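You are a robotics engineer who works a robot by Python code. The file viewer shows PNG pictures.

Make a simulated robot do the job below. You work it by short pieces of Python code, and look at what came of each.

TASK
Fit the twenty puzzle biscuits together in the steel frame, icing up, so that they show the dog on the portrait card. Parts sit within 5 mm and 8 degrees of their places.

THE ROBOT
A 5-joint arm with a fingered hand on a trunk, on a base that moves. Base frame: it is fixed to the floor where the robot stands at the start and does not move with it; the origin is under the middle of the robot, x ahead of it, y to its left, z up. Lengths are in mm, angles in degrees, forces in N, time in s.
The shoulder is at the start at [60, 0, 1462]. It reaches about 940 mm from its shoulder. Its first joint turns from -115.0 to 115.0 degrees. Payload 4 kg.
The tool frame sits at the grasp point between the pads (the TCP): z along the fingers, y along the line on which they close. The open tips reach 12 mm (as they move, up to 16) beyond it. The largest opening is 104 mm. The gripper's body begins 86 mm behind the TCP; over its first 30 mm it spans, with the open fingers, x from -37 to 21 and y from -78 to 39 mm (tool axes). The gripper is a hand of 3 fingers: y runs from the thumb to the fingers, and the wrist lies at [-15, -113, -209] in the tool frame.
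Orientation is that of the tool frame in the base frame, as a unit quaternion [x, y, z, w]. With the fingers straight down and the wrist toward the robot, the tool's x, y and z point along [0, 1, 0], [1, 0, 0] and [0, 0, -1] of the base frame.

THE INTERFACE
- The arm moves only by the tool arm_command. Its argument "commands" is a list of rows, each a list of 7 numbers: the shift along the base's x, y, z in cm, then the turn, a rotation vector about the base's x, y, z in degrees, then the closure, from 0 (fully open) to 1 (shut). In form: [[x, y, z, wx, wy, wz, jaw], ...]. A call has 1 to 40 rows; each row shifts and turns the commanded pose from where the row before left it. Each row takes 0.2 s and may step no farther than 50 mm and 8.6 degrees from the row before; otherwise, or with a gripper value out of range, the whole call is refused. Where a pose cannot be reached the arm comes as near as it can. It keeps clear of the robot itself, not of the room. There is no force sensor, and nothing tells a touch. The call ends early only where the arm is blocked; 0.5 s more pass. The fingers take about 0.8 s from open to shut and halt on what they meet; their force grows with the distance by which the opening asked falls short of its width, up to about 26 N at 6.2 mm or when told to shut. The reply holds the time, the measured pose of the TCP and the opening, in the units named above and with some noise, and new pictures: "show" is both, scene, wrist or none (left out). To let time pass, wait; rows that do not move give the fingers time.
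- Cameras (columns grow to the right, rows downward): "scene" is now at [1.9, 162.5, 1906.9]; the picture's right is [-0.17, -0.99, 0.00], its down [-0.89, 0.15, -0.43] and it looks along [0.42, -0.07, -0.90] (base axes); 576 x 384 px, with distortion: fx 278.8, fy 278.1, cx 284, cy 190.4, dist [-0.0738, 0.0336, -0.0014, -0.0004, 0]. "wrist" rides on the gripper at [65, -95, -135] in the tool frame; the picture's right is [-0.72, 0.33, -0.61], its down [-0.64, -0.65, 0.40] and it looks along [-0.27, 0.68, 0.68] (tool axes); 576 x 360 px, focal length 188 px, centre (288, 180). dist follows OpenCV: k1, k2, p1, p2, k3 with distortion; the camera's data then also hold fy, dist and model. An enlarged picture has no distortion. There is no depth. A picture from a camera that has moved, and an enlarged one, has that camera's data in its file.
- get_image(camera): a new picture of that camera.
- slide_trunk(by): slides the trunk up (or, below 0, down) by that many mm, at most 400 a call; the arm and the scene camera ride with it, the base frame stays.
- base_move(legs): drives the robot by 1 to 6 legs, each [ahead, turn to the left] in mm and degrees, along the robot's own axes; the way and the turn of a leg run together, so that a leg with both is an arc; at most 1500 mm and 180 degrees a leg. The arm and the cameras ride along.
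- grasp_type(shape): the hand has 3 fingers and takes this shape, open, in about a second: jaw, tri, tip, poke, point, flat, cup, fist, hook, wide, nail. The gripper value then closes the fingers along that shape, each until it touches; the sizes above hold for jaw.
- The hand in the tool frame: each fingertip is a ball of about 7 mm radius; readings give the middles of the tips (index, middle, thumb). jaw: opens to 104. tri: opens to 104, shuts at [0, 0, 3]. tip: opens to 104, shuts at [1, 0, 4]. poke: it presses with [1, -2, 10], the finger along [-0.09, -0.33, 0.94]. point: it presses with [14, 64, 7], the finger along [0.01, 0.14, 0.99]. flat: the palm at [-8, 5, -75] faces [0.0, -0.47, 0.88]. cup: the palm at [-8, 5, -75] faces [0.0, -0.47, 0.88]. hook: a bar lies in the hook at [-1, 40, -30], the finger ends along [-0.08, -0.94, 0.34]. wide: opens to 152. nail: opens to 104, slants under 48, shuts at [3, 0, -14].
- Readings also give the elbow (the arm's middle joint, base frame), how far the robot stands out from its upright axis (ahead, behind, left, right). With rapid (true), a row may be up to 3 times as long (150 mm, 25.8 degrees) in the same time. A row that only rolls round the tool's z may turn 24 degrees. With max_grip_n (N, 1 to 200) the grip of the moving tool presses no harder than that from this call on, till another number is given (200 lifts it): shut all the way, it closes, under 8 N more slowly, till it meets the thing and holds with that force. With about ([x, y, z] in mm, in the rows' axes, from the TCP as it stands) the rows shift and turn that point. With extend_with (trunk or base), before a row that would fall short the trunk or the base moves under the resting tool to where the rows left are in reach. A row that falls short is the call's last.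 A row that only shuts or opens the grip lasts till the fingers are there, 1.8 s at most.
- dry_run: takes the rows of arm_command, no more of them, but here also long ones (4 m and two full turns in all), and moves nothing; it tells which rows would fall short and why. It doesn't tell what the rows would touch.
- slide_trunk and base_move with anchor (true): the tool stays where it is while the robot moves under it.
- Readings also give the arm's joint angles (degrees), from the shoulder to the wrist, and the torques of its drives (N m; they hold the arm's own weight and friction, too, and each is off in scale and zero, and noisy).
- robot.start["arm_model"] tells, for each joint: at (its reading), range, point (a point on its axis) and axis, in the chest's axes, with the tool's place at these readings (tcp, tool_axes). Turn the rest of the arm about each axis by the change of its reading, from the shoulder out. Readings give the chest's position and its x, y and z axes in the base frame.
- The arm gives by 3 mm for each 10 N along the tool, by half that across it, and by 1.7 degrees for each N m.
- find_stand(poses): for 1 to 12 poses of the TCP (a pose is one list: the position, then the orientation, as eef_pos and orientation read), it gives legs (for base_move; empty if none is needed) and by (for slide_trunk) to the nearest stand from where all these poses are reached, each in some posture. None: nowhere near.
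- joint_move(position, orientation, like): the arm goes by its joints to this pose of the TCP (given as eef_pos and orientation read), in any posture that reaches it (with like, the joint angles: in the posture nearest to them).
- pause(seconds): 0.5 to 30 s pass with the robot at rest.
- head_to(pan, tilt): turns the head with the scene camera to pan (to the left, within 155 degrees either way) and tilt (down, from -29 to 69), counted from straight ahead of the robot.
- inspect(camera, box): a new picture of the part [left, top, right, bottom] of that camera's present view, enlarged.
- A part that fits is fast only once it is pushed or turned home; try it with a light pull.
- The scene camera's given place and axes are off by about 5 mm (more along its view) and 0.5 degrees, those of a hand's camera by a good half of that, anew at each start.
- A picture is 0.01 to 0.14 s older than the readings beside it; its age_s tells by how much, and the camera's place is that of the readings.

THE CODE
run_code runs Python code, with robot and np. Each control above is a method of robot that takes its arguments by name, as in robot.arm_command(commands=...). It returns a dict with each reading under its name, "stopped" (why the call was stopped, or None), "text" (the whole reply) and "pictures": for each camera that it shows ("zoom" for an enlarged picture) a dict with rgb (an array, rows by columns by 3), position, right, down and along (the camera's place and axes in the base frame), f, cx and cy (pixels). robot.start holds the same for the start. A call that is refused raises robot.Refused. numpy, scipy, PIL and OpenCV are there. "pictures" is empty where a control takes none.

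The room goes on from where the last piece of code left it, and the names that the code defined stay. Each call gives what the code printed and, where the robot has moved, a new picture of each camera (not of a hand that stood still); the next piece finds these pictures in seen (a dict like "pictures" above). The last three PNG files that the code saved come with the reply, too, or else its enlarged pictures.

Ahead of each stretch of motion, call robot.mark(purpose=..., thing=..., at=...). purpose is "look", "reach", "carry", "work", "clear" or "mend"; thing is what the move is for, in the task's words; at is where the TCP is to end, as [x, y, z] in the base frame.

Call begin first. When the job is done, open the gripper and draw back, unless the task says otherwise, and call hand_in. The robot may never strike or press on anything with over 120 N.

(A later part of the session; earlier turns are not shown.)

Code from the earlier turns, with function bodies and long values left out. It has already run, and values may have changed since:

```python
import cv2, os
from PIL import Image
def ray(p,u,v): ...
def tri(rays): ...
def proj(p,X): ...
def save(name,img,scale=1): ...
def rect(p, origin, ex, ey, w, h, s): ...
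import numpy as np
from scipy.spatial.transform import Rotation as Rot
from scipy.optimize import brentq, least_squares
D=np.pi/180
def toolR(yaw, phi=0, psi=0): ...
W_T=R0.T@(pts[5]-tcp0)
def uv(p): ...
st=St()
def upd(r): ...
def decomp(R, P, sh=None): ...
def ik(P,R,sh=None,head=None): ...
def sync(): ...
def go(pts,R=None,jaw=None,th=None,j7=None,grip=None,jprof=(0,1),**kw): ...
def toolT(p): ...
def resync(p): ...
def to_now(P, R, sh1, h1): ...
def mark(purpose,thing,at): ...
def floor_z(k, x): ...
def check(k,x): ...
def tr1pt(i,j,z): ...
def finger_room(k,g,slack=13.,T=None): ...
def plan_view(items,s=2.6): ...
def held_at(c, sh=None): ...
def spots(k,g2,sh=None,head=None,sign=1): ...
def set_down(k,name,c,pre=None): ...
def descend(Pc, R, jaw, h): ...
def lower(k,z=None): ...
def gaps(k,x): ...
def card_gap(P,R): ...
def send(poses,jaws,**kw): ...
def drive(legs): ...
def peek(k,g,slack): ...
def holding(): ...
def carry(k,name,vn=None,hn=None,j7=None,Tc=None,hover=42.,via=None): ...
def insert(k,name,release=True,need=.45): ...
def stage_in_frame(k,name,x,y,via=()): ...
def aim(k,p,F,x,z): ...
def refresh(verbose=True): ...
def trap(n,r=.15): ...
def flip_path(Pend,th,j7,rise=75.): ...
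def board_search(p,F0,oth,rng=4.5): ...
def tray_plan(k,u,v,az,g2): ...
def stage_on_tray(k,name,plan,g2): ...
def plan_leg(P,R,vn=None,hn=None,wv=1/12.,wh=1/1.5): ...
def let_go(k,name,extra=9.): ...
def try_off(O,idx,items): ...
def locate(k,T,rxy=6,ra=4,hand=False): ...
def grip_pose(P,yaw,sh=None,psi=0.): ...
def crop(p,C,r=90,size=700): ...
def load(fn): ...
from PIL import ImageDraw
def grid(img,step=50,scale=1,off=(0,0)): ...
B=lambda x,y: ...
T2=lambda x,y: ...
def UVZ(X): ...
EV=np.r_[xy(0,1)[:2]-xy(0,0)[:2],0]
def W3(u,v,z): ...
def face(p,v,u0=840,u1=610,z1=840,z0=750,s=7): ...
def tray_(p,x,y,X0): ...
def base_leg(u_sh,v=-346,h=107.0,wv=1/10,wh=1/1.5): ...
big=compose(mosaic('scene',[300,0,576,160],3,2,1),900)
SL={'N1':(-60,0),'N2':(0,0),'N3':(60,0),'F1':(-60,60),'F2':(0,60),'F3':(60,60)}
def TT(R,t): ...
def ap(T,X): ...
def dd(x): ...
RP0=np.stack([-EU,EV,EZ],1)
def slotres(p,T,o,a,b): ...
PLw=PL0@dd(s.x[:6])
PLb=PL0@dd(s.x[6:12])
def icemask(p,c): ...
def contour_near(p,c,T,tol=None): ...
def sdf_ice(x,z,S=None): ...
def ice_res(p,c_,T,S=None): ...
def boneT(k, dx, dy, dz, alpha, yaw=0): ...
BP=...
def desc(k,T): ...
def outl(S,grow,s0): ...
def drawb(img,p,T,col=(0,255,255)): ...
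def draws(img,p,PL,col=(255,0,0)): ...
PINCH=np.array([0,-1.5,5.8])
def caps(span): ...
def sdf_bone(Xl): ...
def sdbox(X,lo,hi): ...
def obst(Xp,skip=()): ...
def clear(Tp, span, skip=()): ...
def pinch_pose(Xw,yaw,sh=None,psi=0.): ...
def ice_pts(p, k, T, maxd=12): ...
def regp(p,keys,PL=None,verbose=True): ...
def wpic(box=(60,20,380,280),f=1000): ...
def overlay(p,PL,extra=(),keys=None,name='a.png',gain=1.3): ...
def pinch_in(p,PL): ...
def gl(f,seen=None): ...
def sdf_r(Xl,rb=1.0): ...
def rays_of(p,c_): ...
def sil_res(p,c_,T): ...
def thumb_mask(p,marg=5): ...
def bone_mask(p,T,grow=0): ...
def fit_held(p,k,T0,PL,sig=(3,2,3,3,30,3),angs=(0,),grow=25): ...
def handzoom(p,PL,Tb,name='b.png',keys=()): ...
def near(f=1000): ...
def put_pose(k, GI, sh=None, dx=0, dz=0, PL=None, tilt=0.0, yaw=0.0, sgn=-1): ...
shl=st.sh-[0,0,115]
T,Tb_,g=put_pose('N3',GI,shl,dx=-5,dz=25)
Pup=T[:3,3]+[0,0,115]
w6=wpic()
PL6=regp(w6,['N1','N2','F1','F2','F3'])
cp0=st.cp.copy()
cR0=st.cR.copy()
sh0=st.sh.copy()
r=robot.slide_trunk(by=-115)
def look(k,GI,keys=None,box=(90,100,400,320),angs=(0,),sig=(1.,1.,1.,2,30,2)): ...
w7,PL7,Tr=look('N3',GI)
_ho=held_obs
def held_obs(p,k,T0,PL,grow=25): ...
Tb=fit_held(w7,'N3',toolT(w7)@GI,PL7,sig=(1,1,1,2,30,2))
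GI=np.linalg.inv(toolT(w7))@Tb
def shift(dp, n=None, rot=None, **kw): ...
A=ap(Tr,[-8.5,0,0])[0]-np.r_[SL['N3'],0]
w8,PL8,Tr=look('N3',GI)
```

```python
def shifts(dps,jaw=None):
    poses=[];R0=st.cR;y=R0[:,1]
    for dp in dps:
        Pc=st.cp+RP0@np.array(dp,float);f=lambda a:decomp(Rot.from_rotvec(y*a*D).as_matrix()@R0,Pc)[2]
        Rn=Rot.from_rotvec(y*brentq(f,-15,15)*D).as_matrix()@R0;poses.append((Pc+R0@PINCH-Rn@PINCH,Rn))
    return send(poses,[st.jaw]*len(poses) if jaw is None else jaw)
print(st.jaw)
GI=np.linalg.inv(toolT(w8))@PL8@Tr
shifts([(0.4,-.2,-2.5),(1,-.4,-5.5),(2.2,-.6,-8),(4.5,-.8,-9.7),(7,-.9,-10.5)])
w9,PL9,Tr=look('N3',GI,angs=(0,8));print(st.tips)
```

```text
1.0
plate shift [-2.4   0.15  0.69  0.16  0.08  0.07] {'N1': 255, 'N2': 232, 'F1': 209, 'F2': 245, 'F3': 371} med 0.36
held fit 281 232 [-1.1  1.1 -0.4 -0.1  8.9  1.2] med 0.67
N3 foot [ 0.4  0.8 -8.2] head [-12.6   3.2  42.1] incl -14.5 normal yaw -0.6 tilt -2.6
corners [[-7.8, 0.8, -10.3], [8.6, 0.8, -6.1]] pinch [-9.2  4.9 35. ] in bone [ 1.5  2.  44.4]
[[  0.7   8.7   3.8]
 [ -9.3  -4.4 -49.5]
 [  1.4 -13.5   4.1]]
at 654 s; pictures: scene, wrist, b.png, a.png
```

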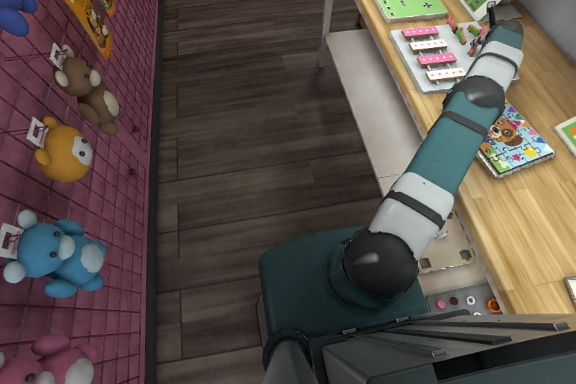

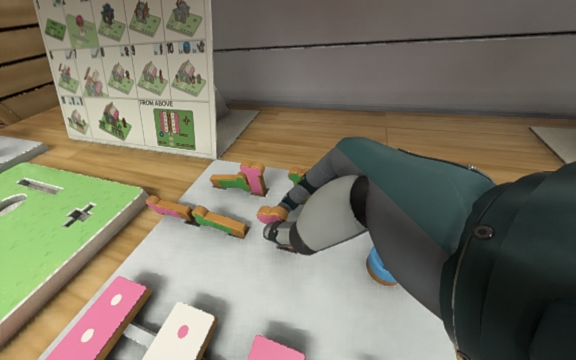

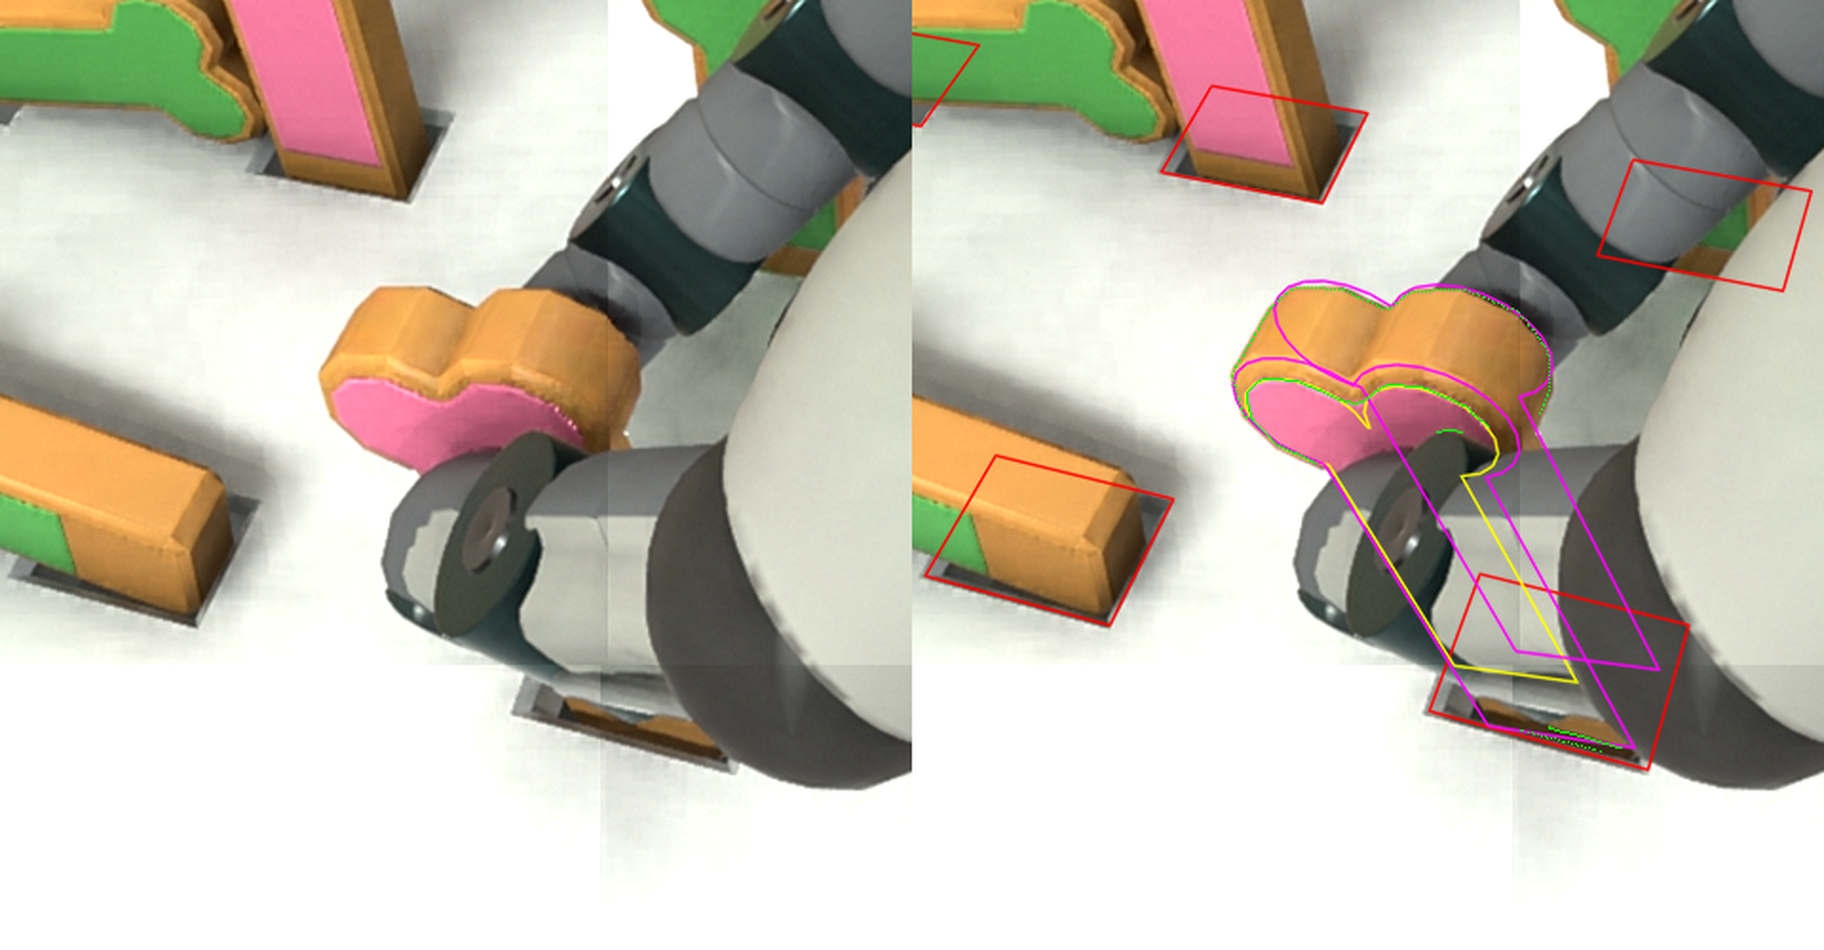

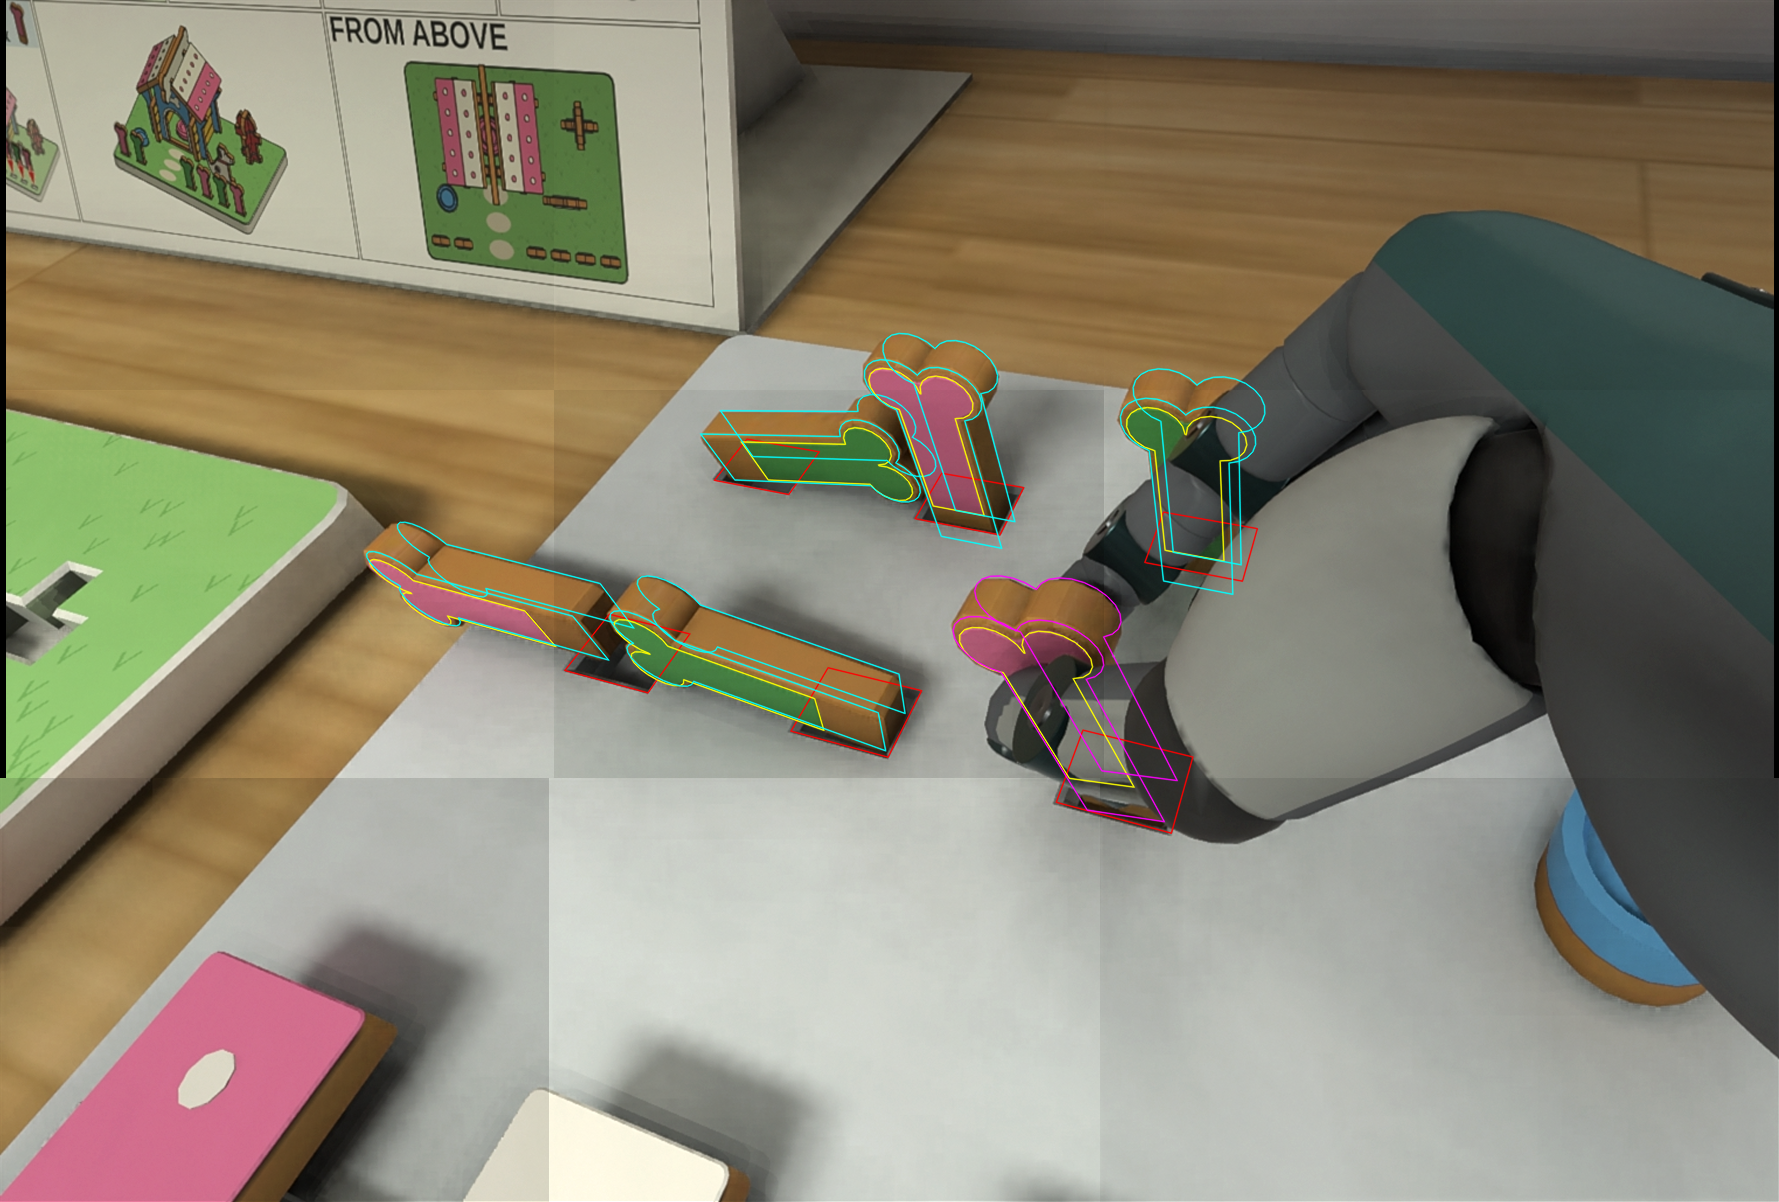

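```python
GI=np.linalg.inv(toolT(w9))@PL9@Tr
shifts([(3,-.5,0),(6.5,-1.1,-.3),(9,-1.6,-.6),(10.2,-1.8,-.8)])
w10,PL10,Tr=look('N3',GI,angs=(7,14));print(st.tips)
Tp=np.linalg.inv(PL10)@toolT(w10);BP['N3']=Tr
for sp in (34,42): print(sp,clear(Tp,sp))
```

```text
plate shift [-2.56 -0.21  0.84  0.2   0.06  0.04] {'N1': 256, 'N2': 232, 'F1': 205, 'F2': 244, 'F3': 263} med 0.35
held fit 238 229 [-0.1  0.5  0.1  2.7 14.7 -0.1] med 0.77
N3 foot [ -0.6   0.6 -10.7] head [-1.2  0.8 41.3] incl -0.7 normal yaw -0.3 tilt -0.2
corners [[-9.1, 0.6, -10.8], [7.9, 0.5, -10.6]] pinch [ 1.3  2.1 34.1] in bone [ 2.4  1.4 44.8]
[[  0.7   8.7   3.8]
 [ -9.3  -4.4 -49.5]
 [  1.4 -13.5   4.1]]
34 {'N3': (1.3, 'th'), 'F3': (14.5, 'idx')}
42 {'N3': (5.3, 'th'), 'F3': (12.2, 'idx'), 'plate': (24.8, 'idx')}
at 655 s; pictures: scene, wrist, b.png, a.png
```

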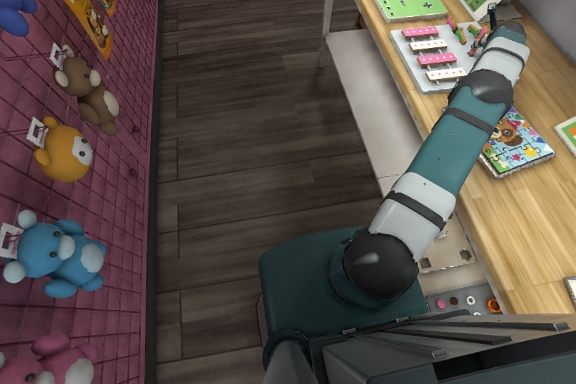

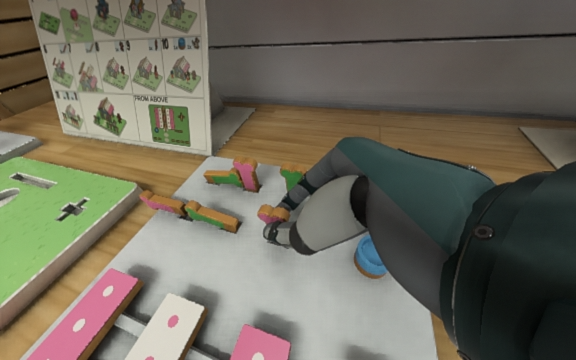

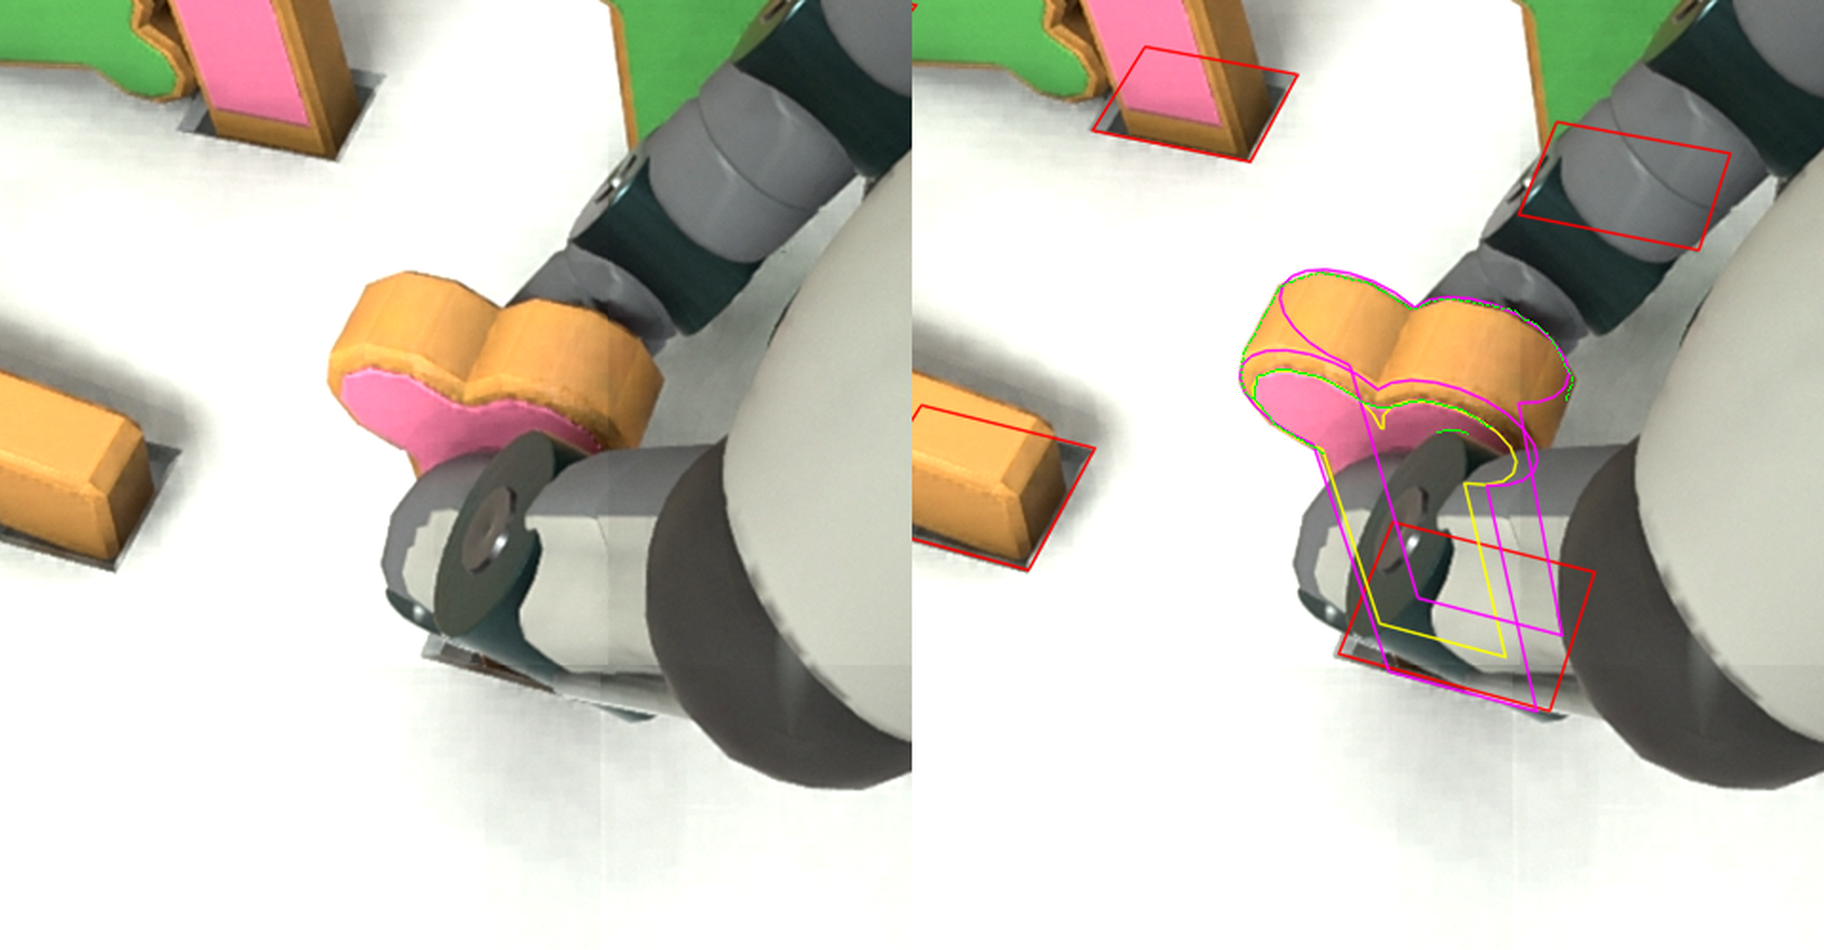

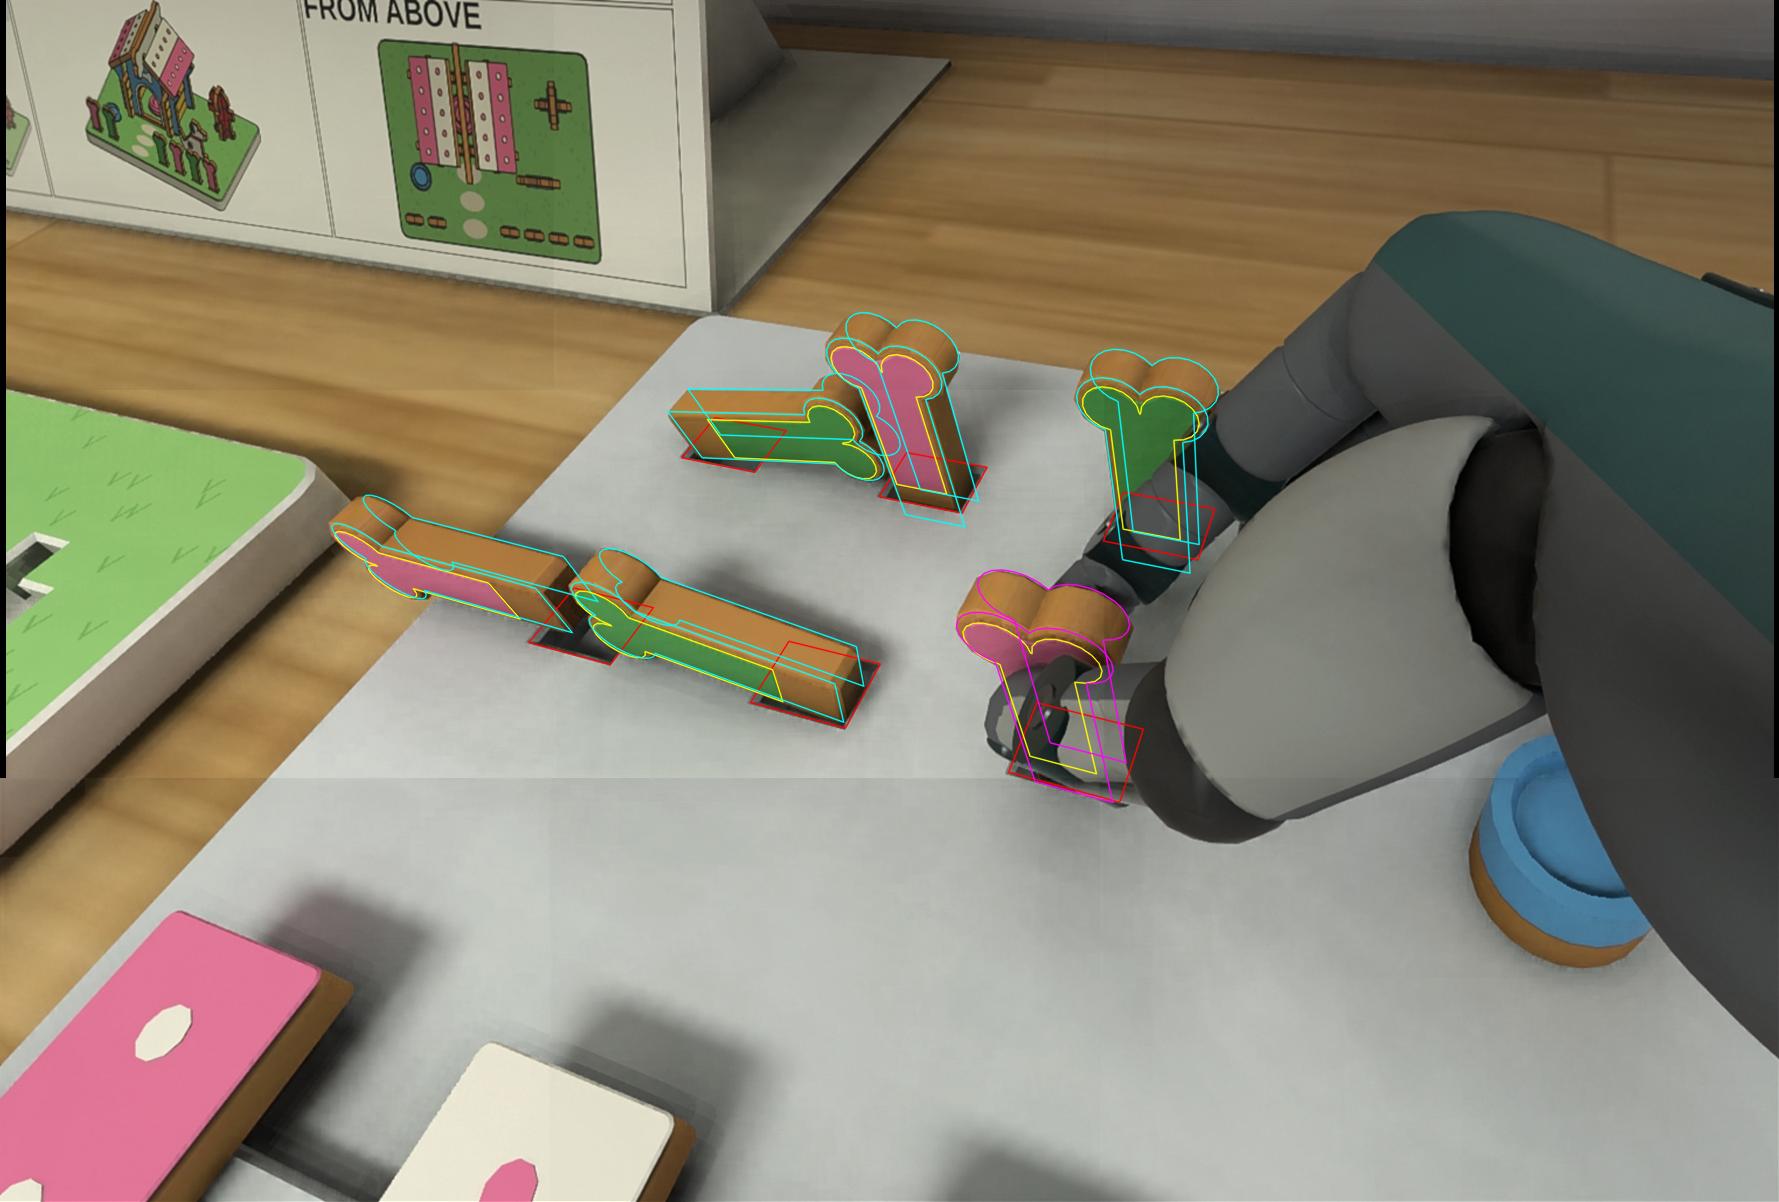

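```python
mark('clear','right-hand near bone biscuit',st.cp+[0,0,60])
r=send([(st.cp,st.cR)],[0.735]);print(st.tips)
assert st.tips[2][1]<-18 and st.tips[0][1]>17
shifts([(0.5,-.6,4),(2,-1.2,14),(5,-1.5,30),(9,-4,48),(12,-8,60)])
w11=wpic((90,100,400,330));PL11=regp(w11,['N1','N2','F1','F2','F3'])
def refit(p,PL,k,T0=None,sig=(2,2,2,3,10,3)):
    T0=BP[k] if T0 is None else T0;c=ice_pts(p,k,PL@T0,20);C0=TT(np.eye(3),[0,0,30.]);f=lambda x:T0@C0@dd(x)@np.linalg.inv(C0)
    x=np.zeros(6)
    for ls,fs_ in (('soft_l1',2.),('cauchy',1.)): s=least_squares(lambda x:np.r_[ice_res(p,c,PL@f(x)),x/np.array(sig)*4],x,loss=ls,f_scale=fs_);x=s.x
    desc(k,f(x));return f(x)
UPR=lambda k:boneT(k,0,0,-10.55,0)
BP['N3']=refit(w11,PL11,'N3',UPR('N3'),(1,.5,.3,2,5,2));overlay(w11,PL11,gain=1.1)
```

```text
[[  0.6  21.    3.8]
 [ -9.2  -4.5 -47. ]
 [ -0.4 -22.5   4.2]]
plate shift [-1.55  0.33  1.07  0.21  0.12 -0.01] {'N1': 202, 'N2': 252, 'F1': 230, 'F2': 248, 'F3': 214} med 0.33
N3 foot [  0.    0.  -10.6] head [ 0.   0.  41.4] incl 0.0 normal yaw -0.0 tilt 0.0
at 658 s; pictures: scene, wrist, a.png
```

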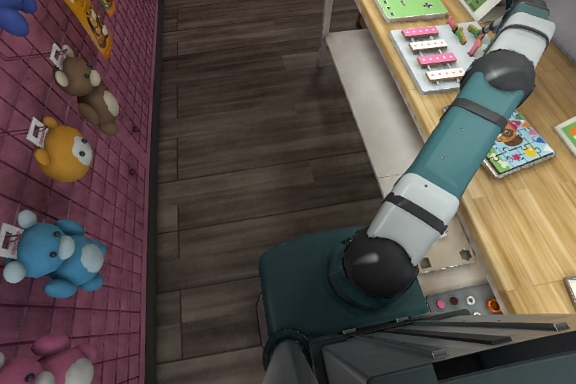

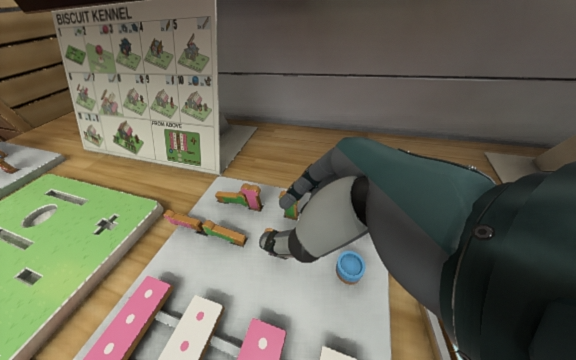

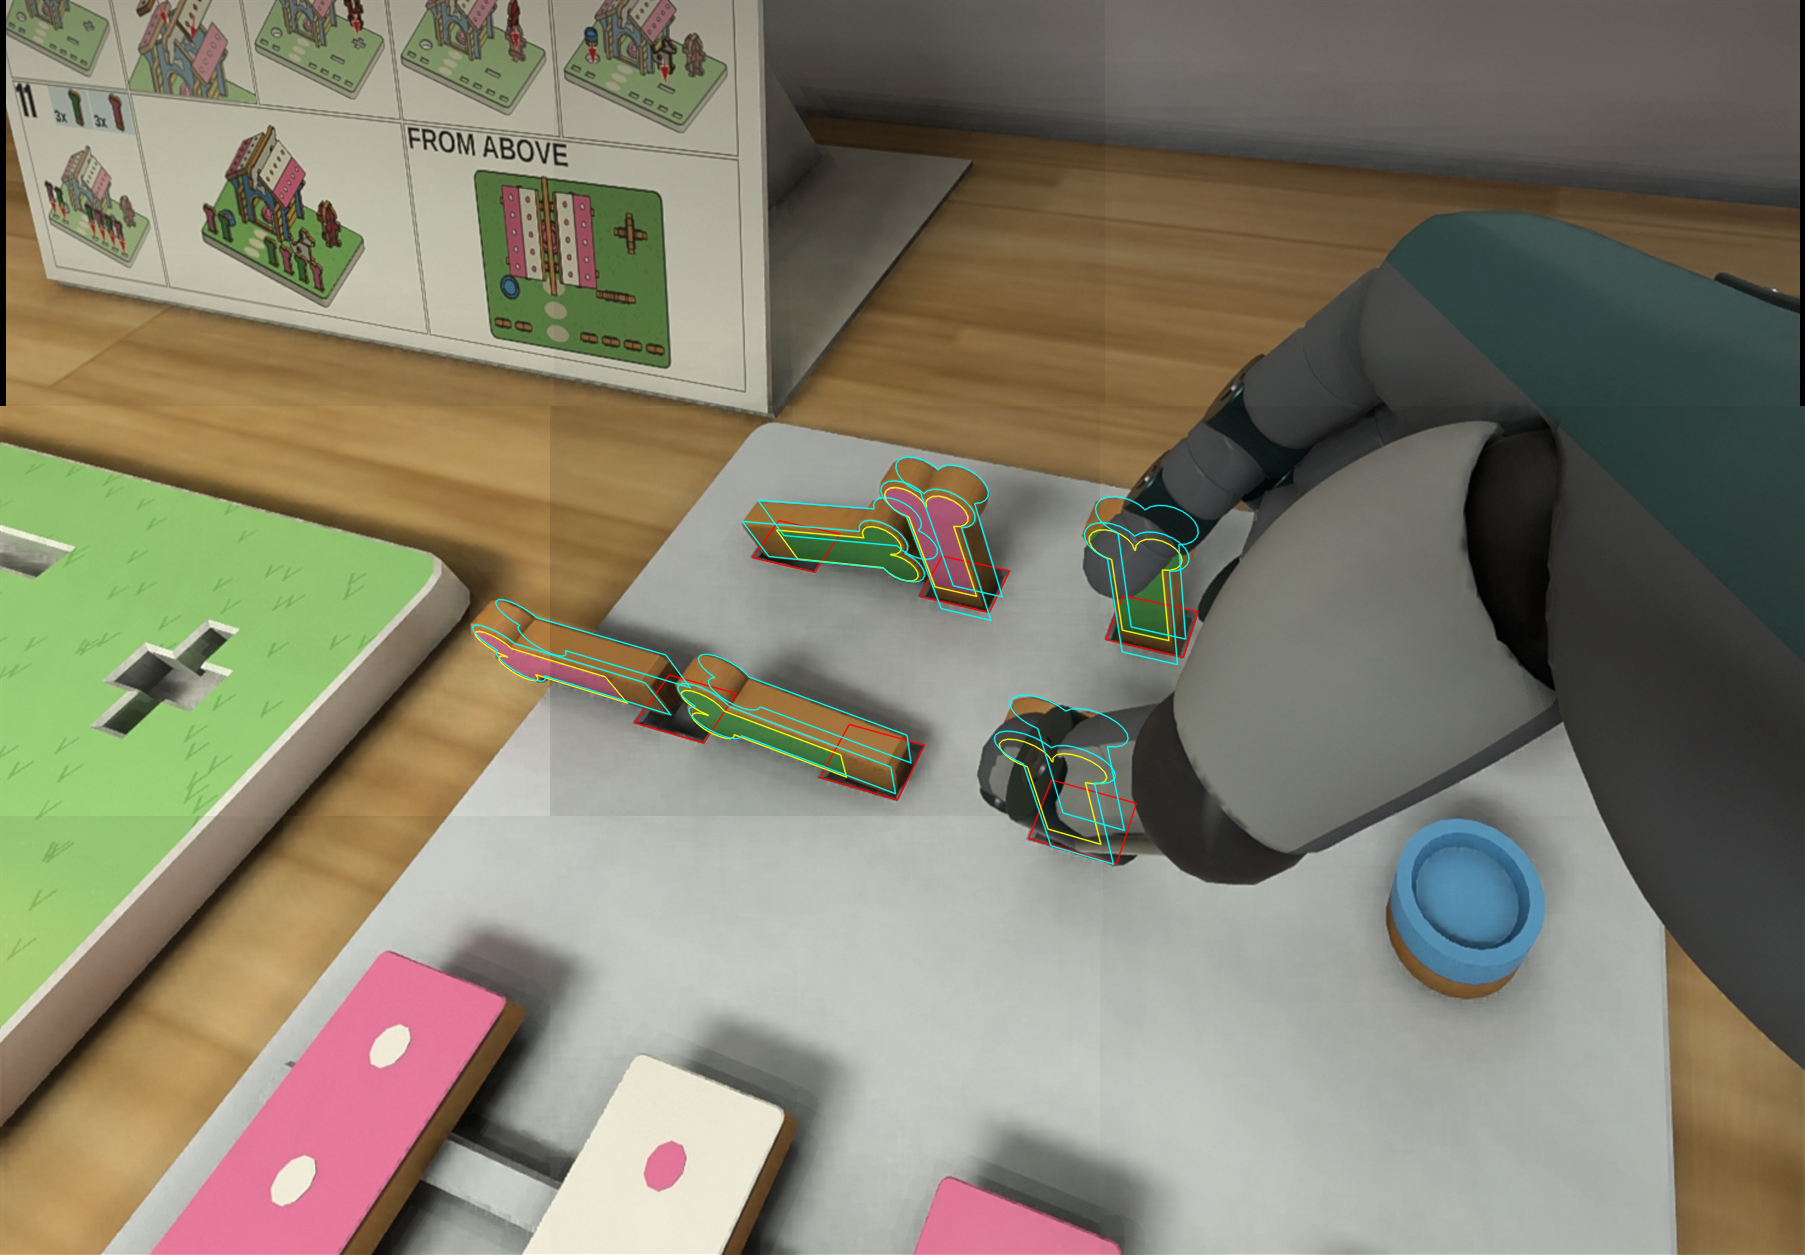

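```python
BP['N3']=UPR('N3')
def rayP(p,PL,x,y):
    o,d=ray(p,x,y);Ti=np.linalg.inv(PL);return ap(Ti,o)[0],Ti[:3,:3]@d
for nm,a,b,c in [('cross back-right',(658,1243),(239,628),(217,640)),('cross front-right',(581,1350),(121,738),(84,762)),('cross front-left',(547,1342),(90,728),(53,752)),('long slot back-right',(503,1168),(75,549),(52,556))]:
    X,e=tri([rayP(w6,PL6,*a),rayP(w11,PL11,*b),rayP(w7,PL7,*c)]);print(nm,np.round(X,1),np.round(e,1))
def topv(p,PL,z,x0=-420,x1=-40,y0=-230,y1=140,s=2.2):
    im=Image.fromarray(rect(p,ap(PL,[x0,y1,z])[0],PL[:3,0],-PL[:3,1],x1-x0,y1-y0,s));d=ImageDraw.Draw(im)
    for x in range(x0,x1,40): d.line([((x-x0)*s,0),((x-x0)*s,8)],fill=(255,0,0));d.text(((x-x0)*s,9),str(x),fill=(255,0,0))
    for y in range(-200,y1,40): d.line([(0,(y1-y)*s),(8,(y1-y)*s)],fill=(255,0,0));d.text((10,(y1-y)*s-4),str(y),fill=(255,0,0))
    return np.array(im)
save('a.png',np.hstack([topv(w6,PL6,X[2]),topv(big,PLb,X[2])]))
```

```text
cross back-right [-218.7  -14.4    0.9] [0.2 0.2 0.2]
cross front-right [-211.3  -53.9    6. ] [0.7 0.3 0.4]
cross front-left [-229.7  -54.     2.1] [0.2 0.2 0.1]
long slot back-right [-306.6   -5.6    2.7] [1.1 0.2 1.2]
at 658 s; pictures: a.png
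```

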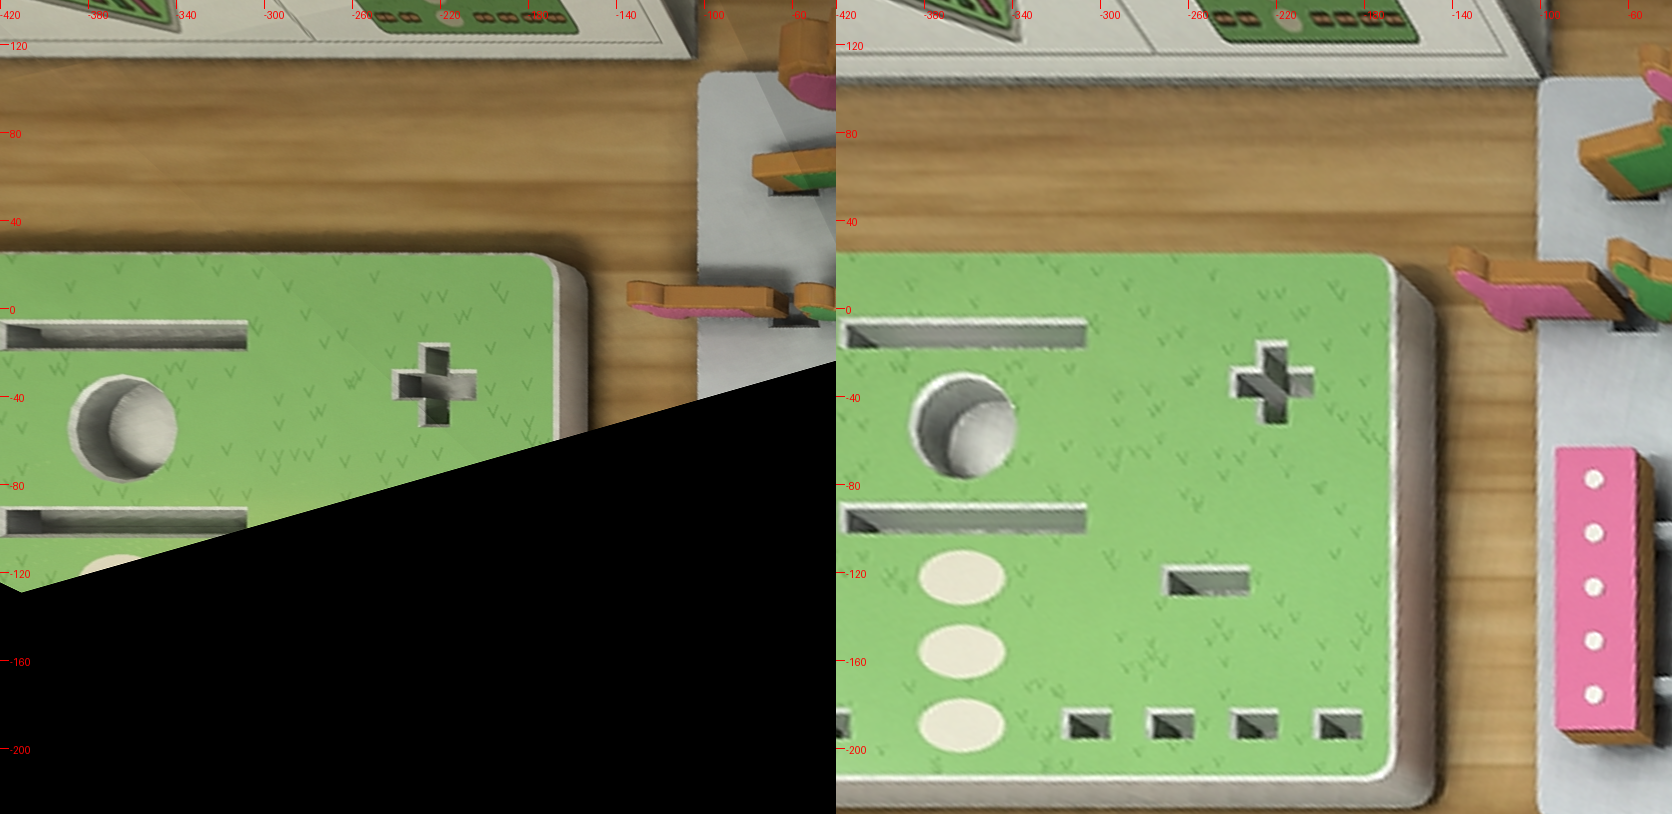

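```python
for ush in (925,945,965):
    leg,sh1,h1,c1=base_leg(ush,v=-335,h=107.0);print(ush,leg,np.round(uv(sh1)),round(h1,1))
    for k,s_ in (('F1',41),('F1',44),('N2',50)):
        P,R,ph=pinch_pose(ap(PLw@BP[k],[0,-.25,s_])[0],17.5,sh1);Tp=np.linalg.inv(PLw)@TT(R,P);k_=ik(P,R,sh1,h1)
        print('  ',k,s_,round(ph,1),[float(k_[j]) for j in ('j1','j2','j4','j6')],{a:b for a,b in clear(Tp,42).items() if b[0]<12},{a:b for a,b in clear(Tp,25,(k,)).items() if b[0]<12})
```

```text
925 [921.0, -0.3] [ 925. -333.] 107.3
   F1 41 -13.6 [107.2, 49.9, 70.1, 20.9] {'F1': (7.0, 'th'), 'F2': (8.2, 'mid'), 'plate': (4.6, 'idx')} {'F2': (8.2, 'mid'), 'plate': (4.6, 'idx')}
   F1 44 -13.8 [107.4, 50.0, 69.9, 20.9] {'F1': (7.0, 'th'), 'F2': (5.8, 'mid'), 'plate': (5.2, 'idx')} {'F2': (5.8, 'mid'), 'plate': (5.2, 'idx')}
Traceback (most recent call last):
  File "code148", line 4, in <module>
    P,R,ph=pinch_pose(ap(PLw@BP[k],[0,-.25,s_])[0],17.5,sh1);Tp=np.linalg.inv(PLw)@TT(R,P);k_=ik(P,R,sh1,h1)
           ~~~~~~~~~~^^^^^^^^^^^^^^^^^^^^^^^^^^^^^^^^^^^^^^^
  File "code130", line 38, in pinch_pose
    ph=brentq(lambda ph:decomp(toolR(yaw,ph,psi),P,sh)[2],-40,75);R=toolR(yaw,ph,psi);P=Xw-R@PINCH
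ValueError: f(a) and f(b) must have different signs
at 658 s; pictures: none, as the robot has not moved
```

```python
def pinch_pose(Xw,yaw,sh=None,psi=0.):
    P=Xw.copy();s_=st.sh if sh is None else sh
    b=np.degrees(np.arctan2(*(Xw-s_)[1::-1]))-yaw;p0=np.degrees(np.arcsin(np.clip(np.tan(b*D)/1.326,-.9,.9)))
    for _ in range(4):
        ph=brentq(lambda ph:decomp(toolR(yaw,ph,psi),P,sh)[2],p0-18,p0+12);R=toolR(yaw,ph,psi);P=Xw-R@PINCH
    return P,R,ph
for ush in (925,945,965):
    leg,sh1,h1,c1=base_leg(ush,v=-335,h=107.0);print(ush,leg,np.round(uv(sh1)),round(h1,1))
    for k,s_ in (('F1',41),('F1',44),('N2',50)):
        P,R,ph=pinch_pose(ap(PLw@BP[k],[0,-.25,s_])[0],17.5,sh1);Tp=np.linalg.inv(PLw)@TT(R,P);k_=ik(P,R,sh1,h1)
        print('  ',k,s_,round(ph,1),[float(k_[j]) for j in ('j1','j2','j4','j6')],{a:b for a,b in clear(Tp,42).items() if b[0]<12},{a:b for a,b in clear(Tp,25,(k,)).items() if b[0]<12})
```

```text
925 [921.0, -0.3] [ 925. -333.] 107.3
   F1 41 -13.6 [107.2, 49.9, 70.1, 20.9] {'F1': (7.0, 'th'), 'F2': (8.2, 'mid'), 'plate': (4.6, 'idx')} {'F2': (8.2, 'mid'), 'plate': (4.6, 'idx')}
   F1 44 -13.8 [107.4, 50.0, 69.9, 20.9] {'F1': (7.0, 'th'), 'F2': (5.8, 'mid'), 'plate': (5.2, 'idx')} {'F2': (5.8, 'mid'), 'plate': (5.2, 'idx')}
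   N2 50 -14.4 [108.1, 41.0, 86.0, 13.6] {'N2': (7.0, 'th'), 'plate': (6.4, 'idx')} {'plate': (6.4, 'idx')}
945 [941.0, -0.3] [ 945. -333.] 107.3
   F1 41 -14.9 [108.7, 50.7, 68.8, 21.0] {'F1': (7.0, 'th'), 'F2': (8.9, 'mid'), 'plate': (4.6, 'idx')} {'F2': (8.9, 'mid'), 'plate': (4.6, 'idx')}
   F1 44 -15.1 [108.9, 50.8, 68.6, 21.1] {'F1': (7.0, 'th'), 'F2': (6.5, 'mid'), 'plate': (5.2, 'idx')} {'F2': (6.5, 'mid'), 'plate': (5.2, 'idx')}
   N2 50 -15.8 [109.6, 41.8, 84.9, 13.6] {'N2': (7.0, 'th'), 'plate': (6.4, 'idx')} {'plate': (6.4, 'idx')}
965 [961.0, -0.3] [ 965. -333.] 107.3
   F1 41 -16.2 [110.1, 51.6, 67.3, 21.2] {'F1': (7.0, 'th'), 'F2': (9.7, 'mid'), 'plate': (4.6, 'idx')} {'F2': (9.7, 'mid'), 'plate': (4.6, 'idx')}
   F1 44 -16.4 [110.3, 51.7, 67.0, 21.3] {'F1': (7.0, 'th'), 'F2': (7.3, 'mid'), 'plate': (5.2, 'idx')} {'F2': (7.3, 'mid'), 'plate': (5.2, 'idx')}
   N2 50 -17.2 [111.2, 42.6, 83.6, 13.5] {'N2': (7.0, 'th'), 'plate': (6.4, 'idx')} {'plate': (6.4, 'idx')}
at 658 s; pictures: none, as the robot has not moved
```

```python
leg,sh1,h1,c1=base_leg(930,v=-335,h=107.0)
Gs=40.
P,R,ph=pinch_pose(ap(PLw@BP['F1'],[0,-.25,Gs])[0],17.5,sh1)
mark('mend','far-left bone biscuit',P)
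Pn,Rn=to_now(P+[0,0,105]-EV*35,R,sh1,h1)[:2];print(UVZ(Pn))
Rn,_=grip_pose(Pn,np.degrees(np.arctan2(Rn[1,1],Rn[0,1])))
go([W3(520,215,900),W3(150,200,905),Pn],R=Rn,vmax=42.)
drive([leg]);print(uv(st.sh),st.head,UVZ(st.p))
P,R,ph=pinch_pose(ap(PLw@BP['F1'],[0,-.25,Gs])[0],17.5);print(ph,ik(P,R))
assert ik(P,R)['j1']<111.3
up=-R[:,2]
go([P+up*65-EV*5,P+up*28],R=grip_pose(P+up*28,17.5)[0])
def hover(k,Gs,off=(0,0),box=(60,20,380,280)):
    p=wpic(box);PL=regp(p,list(BP));overlay(p,PL,gain=1.1);Tp=pinch_in(p,PL)
    e=Tp[:3,3]-ap(BP[k],[off[0],-.25+off[1],Gs])[0]
    print('pinch in bone',np.round((np.linalg.inv(BP[k])@Tp)[:3,3],1),'plate',np.round(e,1),'closing line in bone',np.round(BP[k][:3,:3].T@Tp[:3,1],3),st.tips.tolist(),st.q)
    print({a:b for a,b in clear(Tp@TT(np.eye(3),-PINCH),25,(k,)).items() if b[0]<15})
    return p,PL,e
w12,PL12,e=hover('F1',Gs)
```

```text
[-202.22702576  289.22558764  888.0654523 ]
drive ([[926.0, -0.3]], 898.1, -0.1, -0.48) base uv [ 842. -332.] head 107.1 
[ 901.59372563 -331.28376299] 107.11578778794579 [690.71069274 290.85496331 883.4       ]
-12.155346778399608 {'j1': np.float64(105.2), 'j2': np.float64(48.8), 'j4': np.float64(72.1), 'j6': np.float64(20.4), 'j7': np.float64(-19.7), 'd': 564, 'err': np.float64(0.0)}
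plate shift [-0.65 -0.97  0.1   0.18 -0.14 -0.18] {'N1': 221, 'N2': 74, 'F1': 250, 'F3': 226} med 0.31
pinch in bone [-24.3  -3.8  37.4] plate [-7.1 -3.4 23.4] closing line in bone [-0.     1.     0.031] [[0.6, 21.0, 3.8], [-9.2, -4.5, -47.0], [-0.4, -22.5, 4.2]] [104.9  40.    0.   84.5   0.   17.  -16.9]
{}
at 669 s; pictures: scene, wrist, a.png
```

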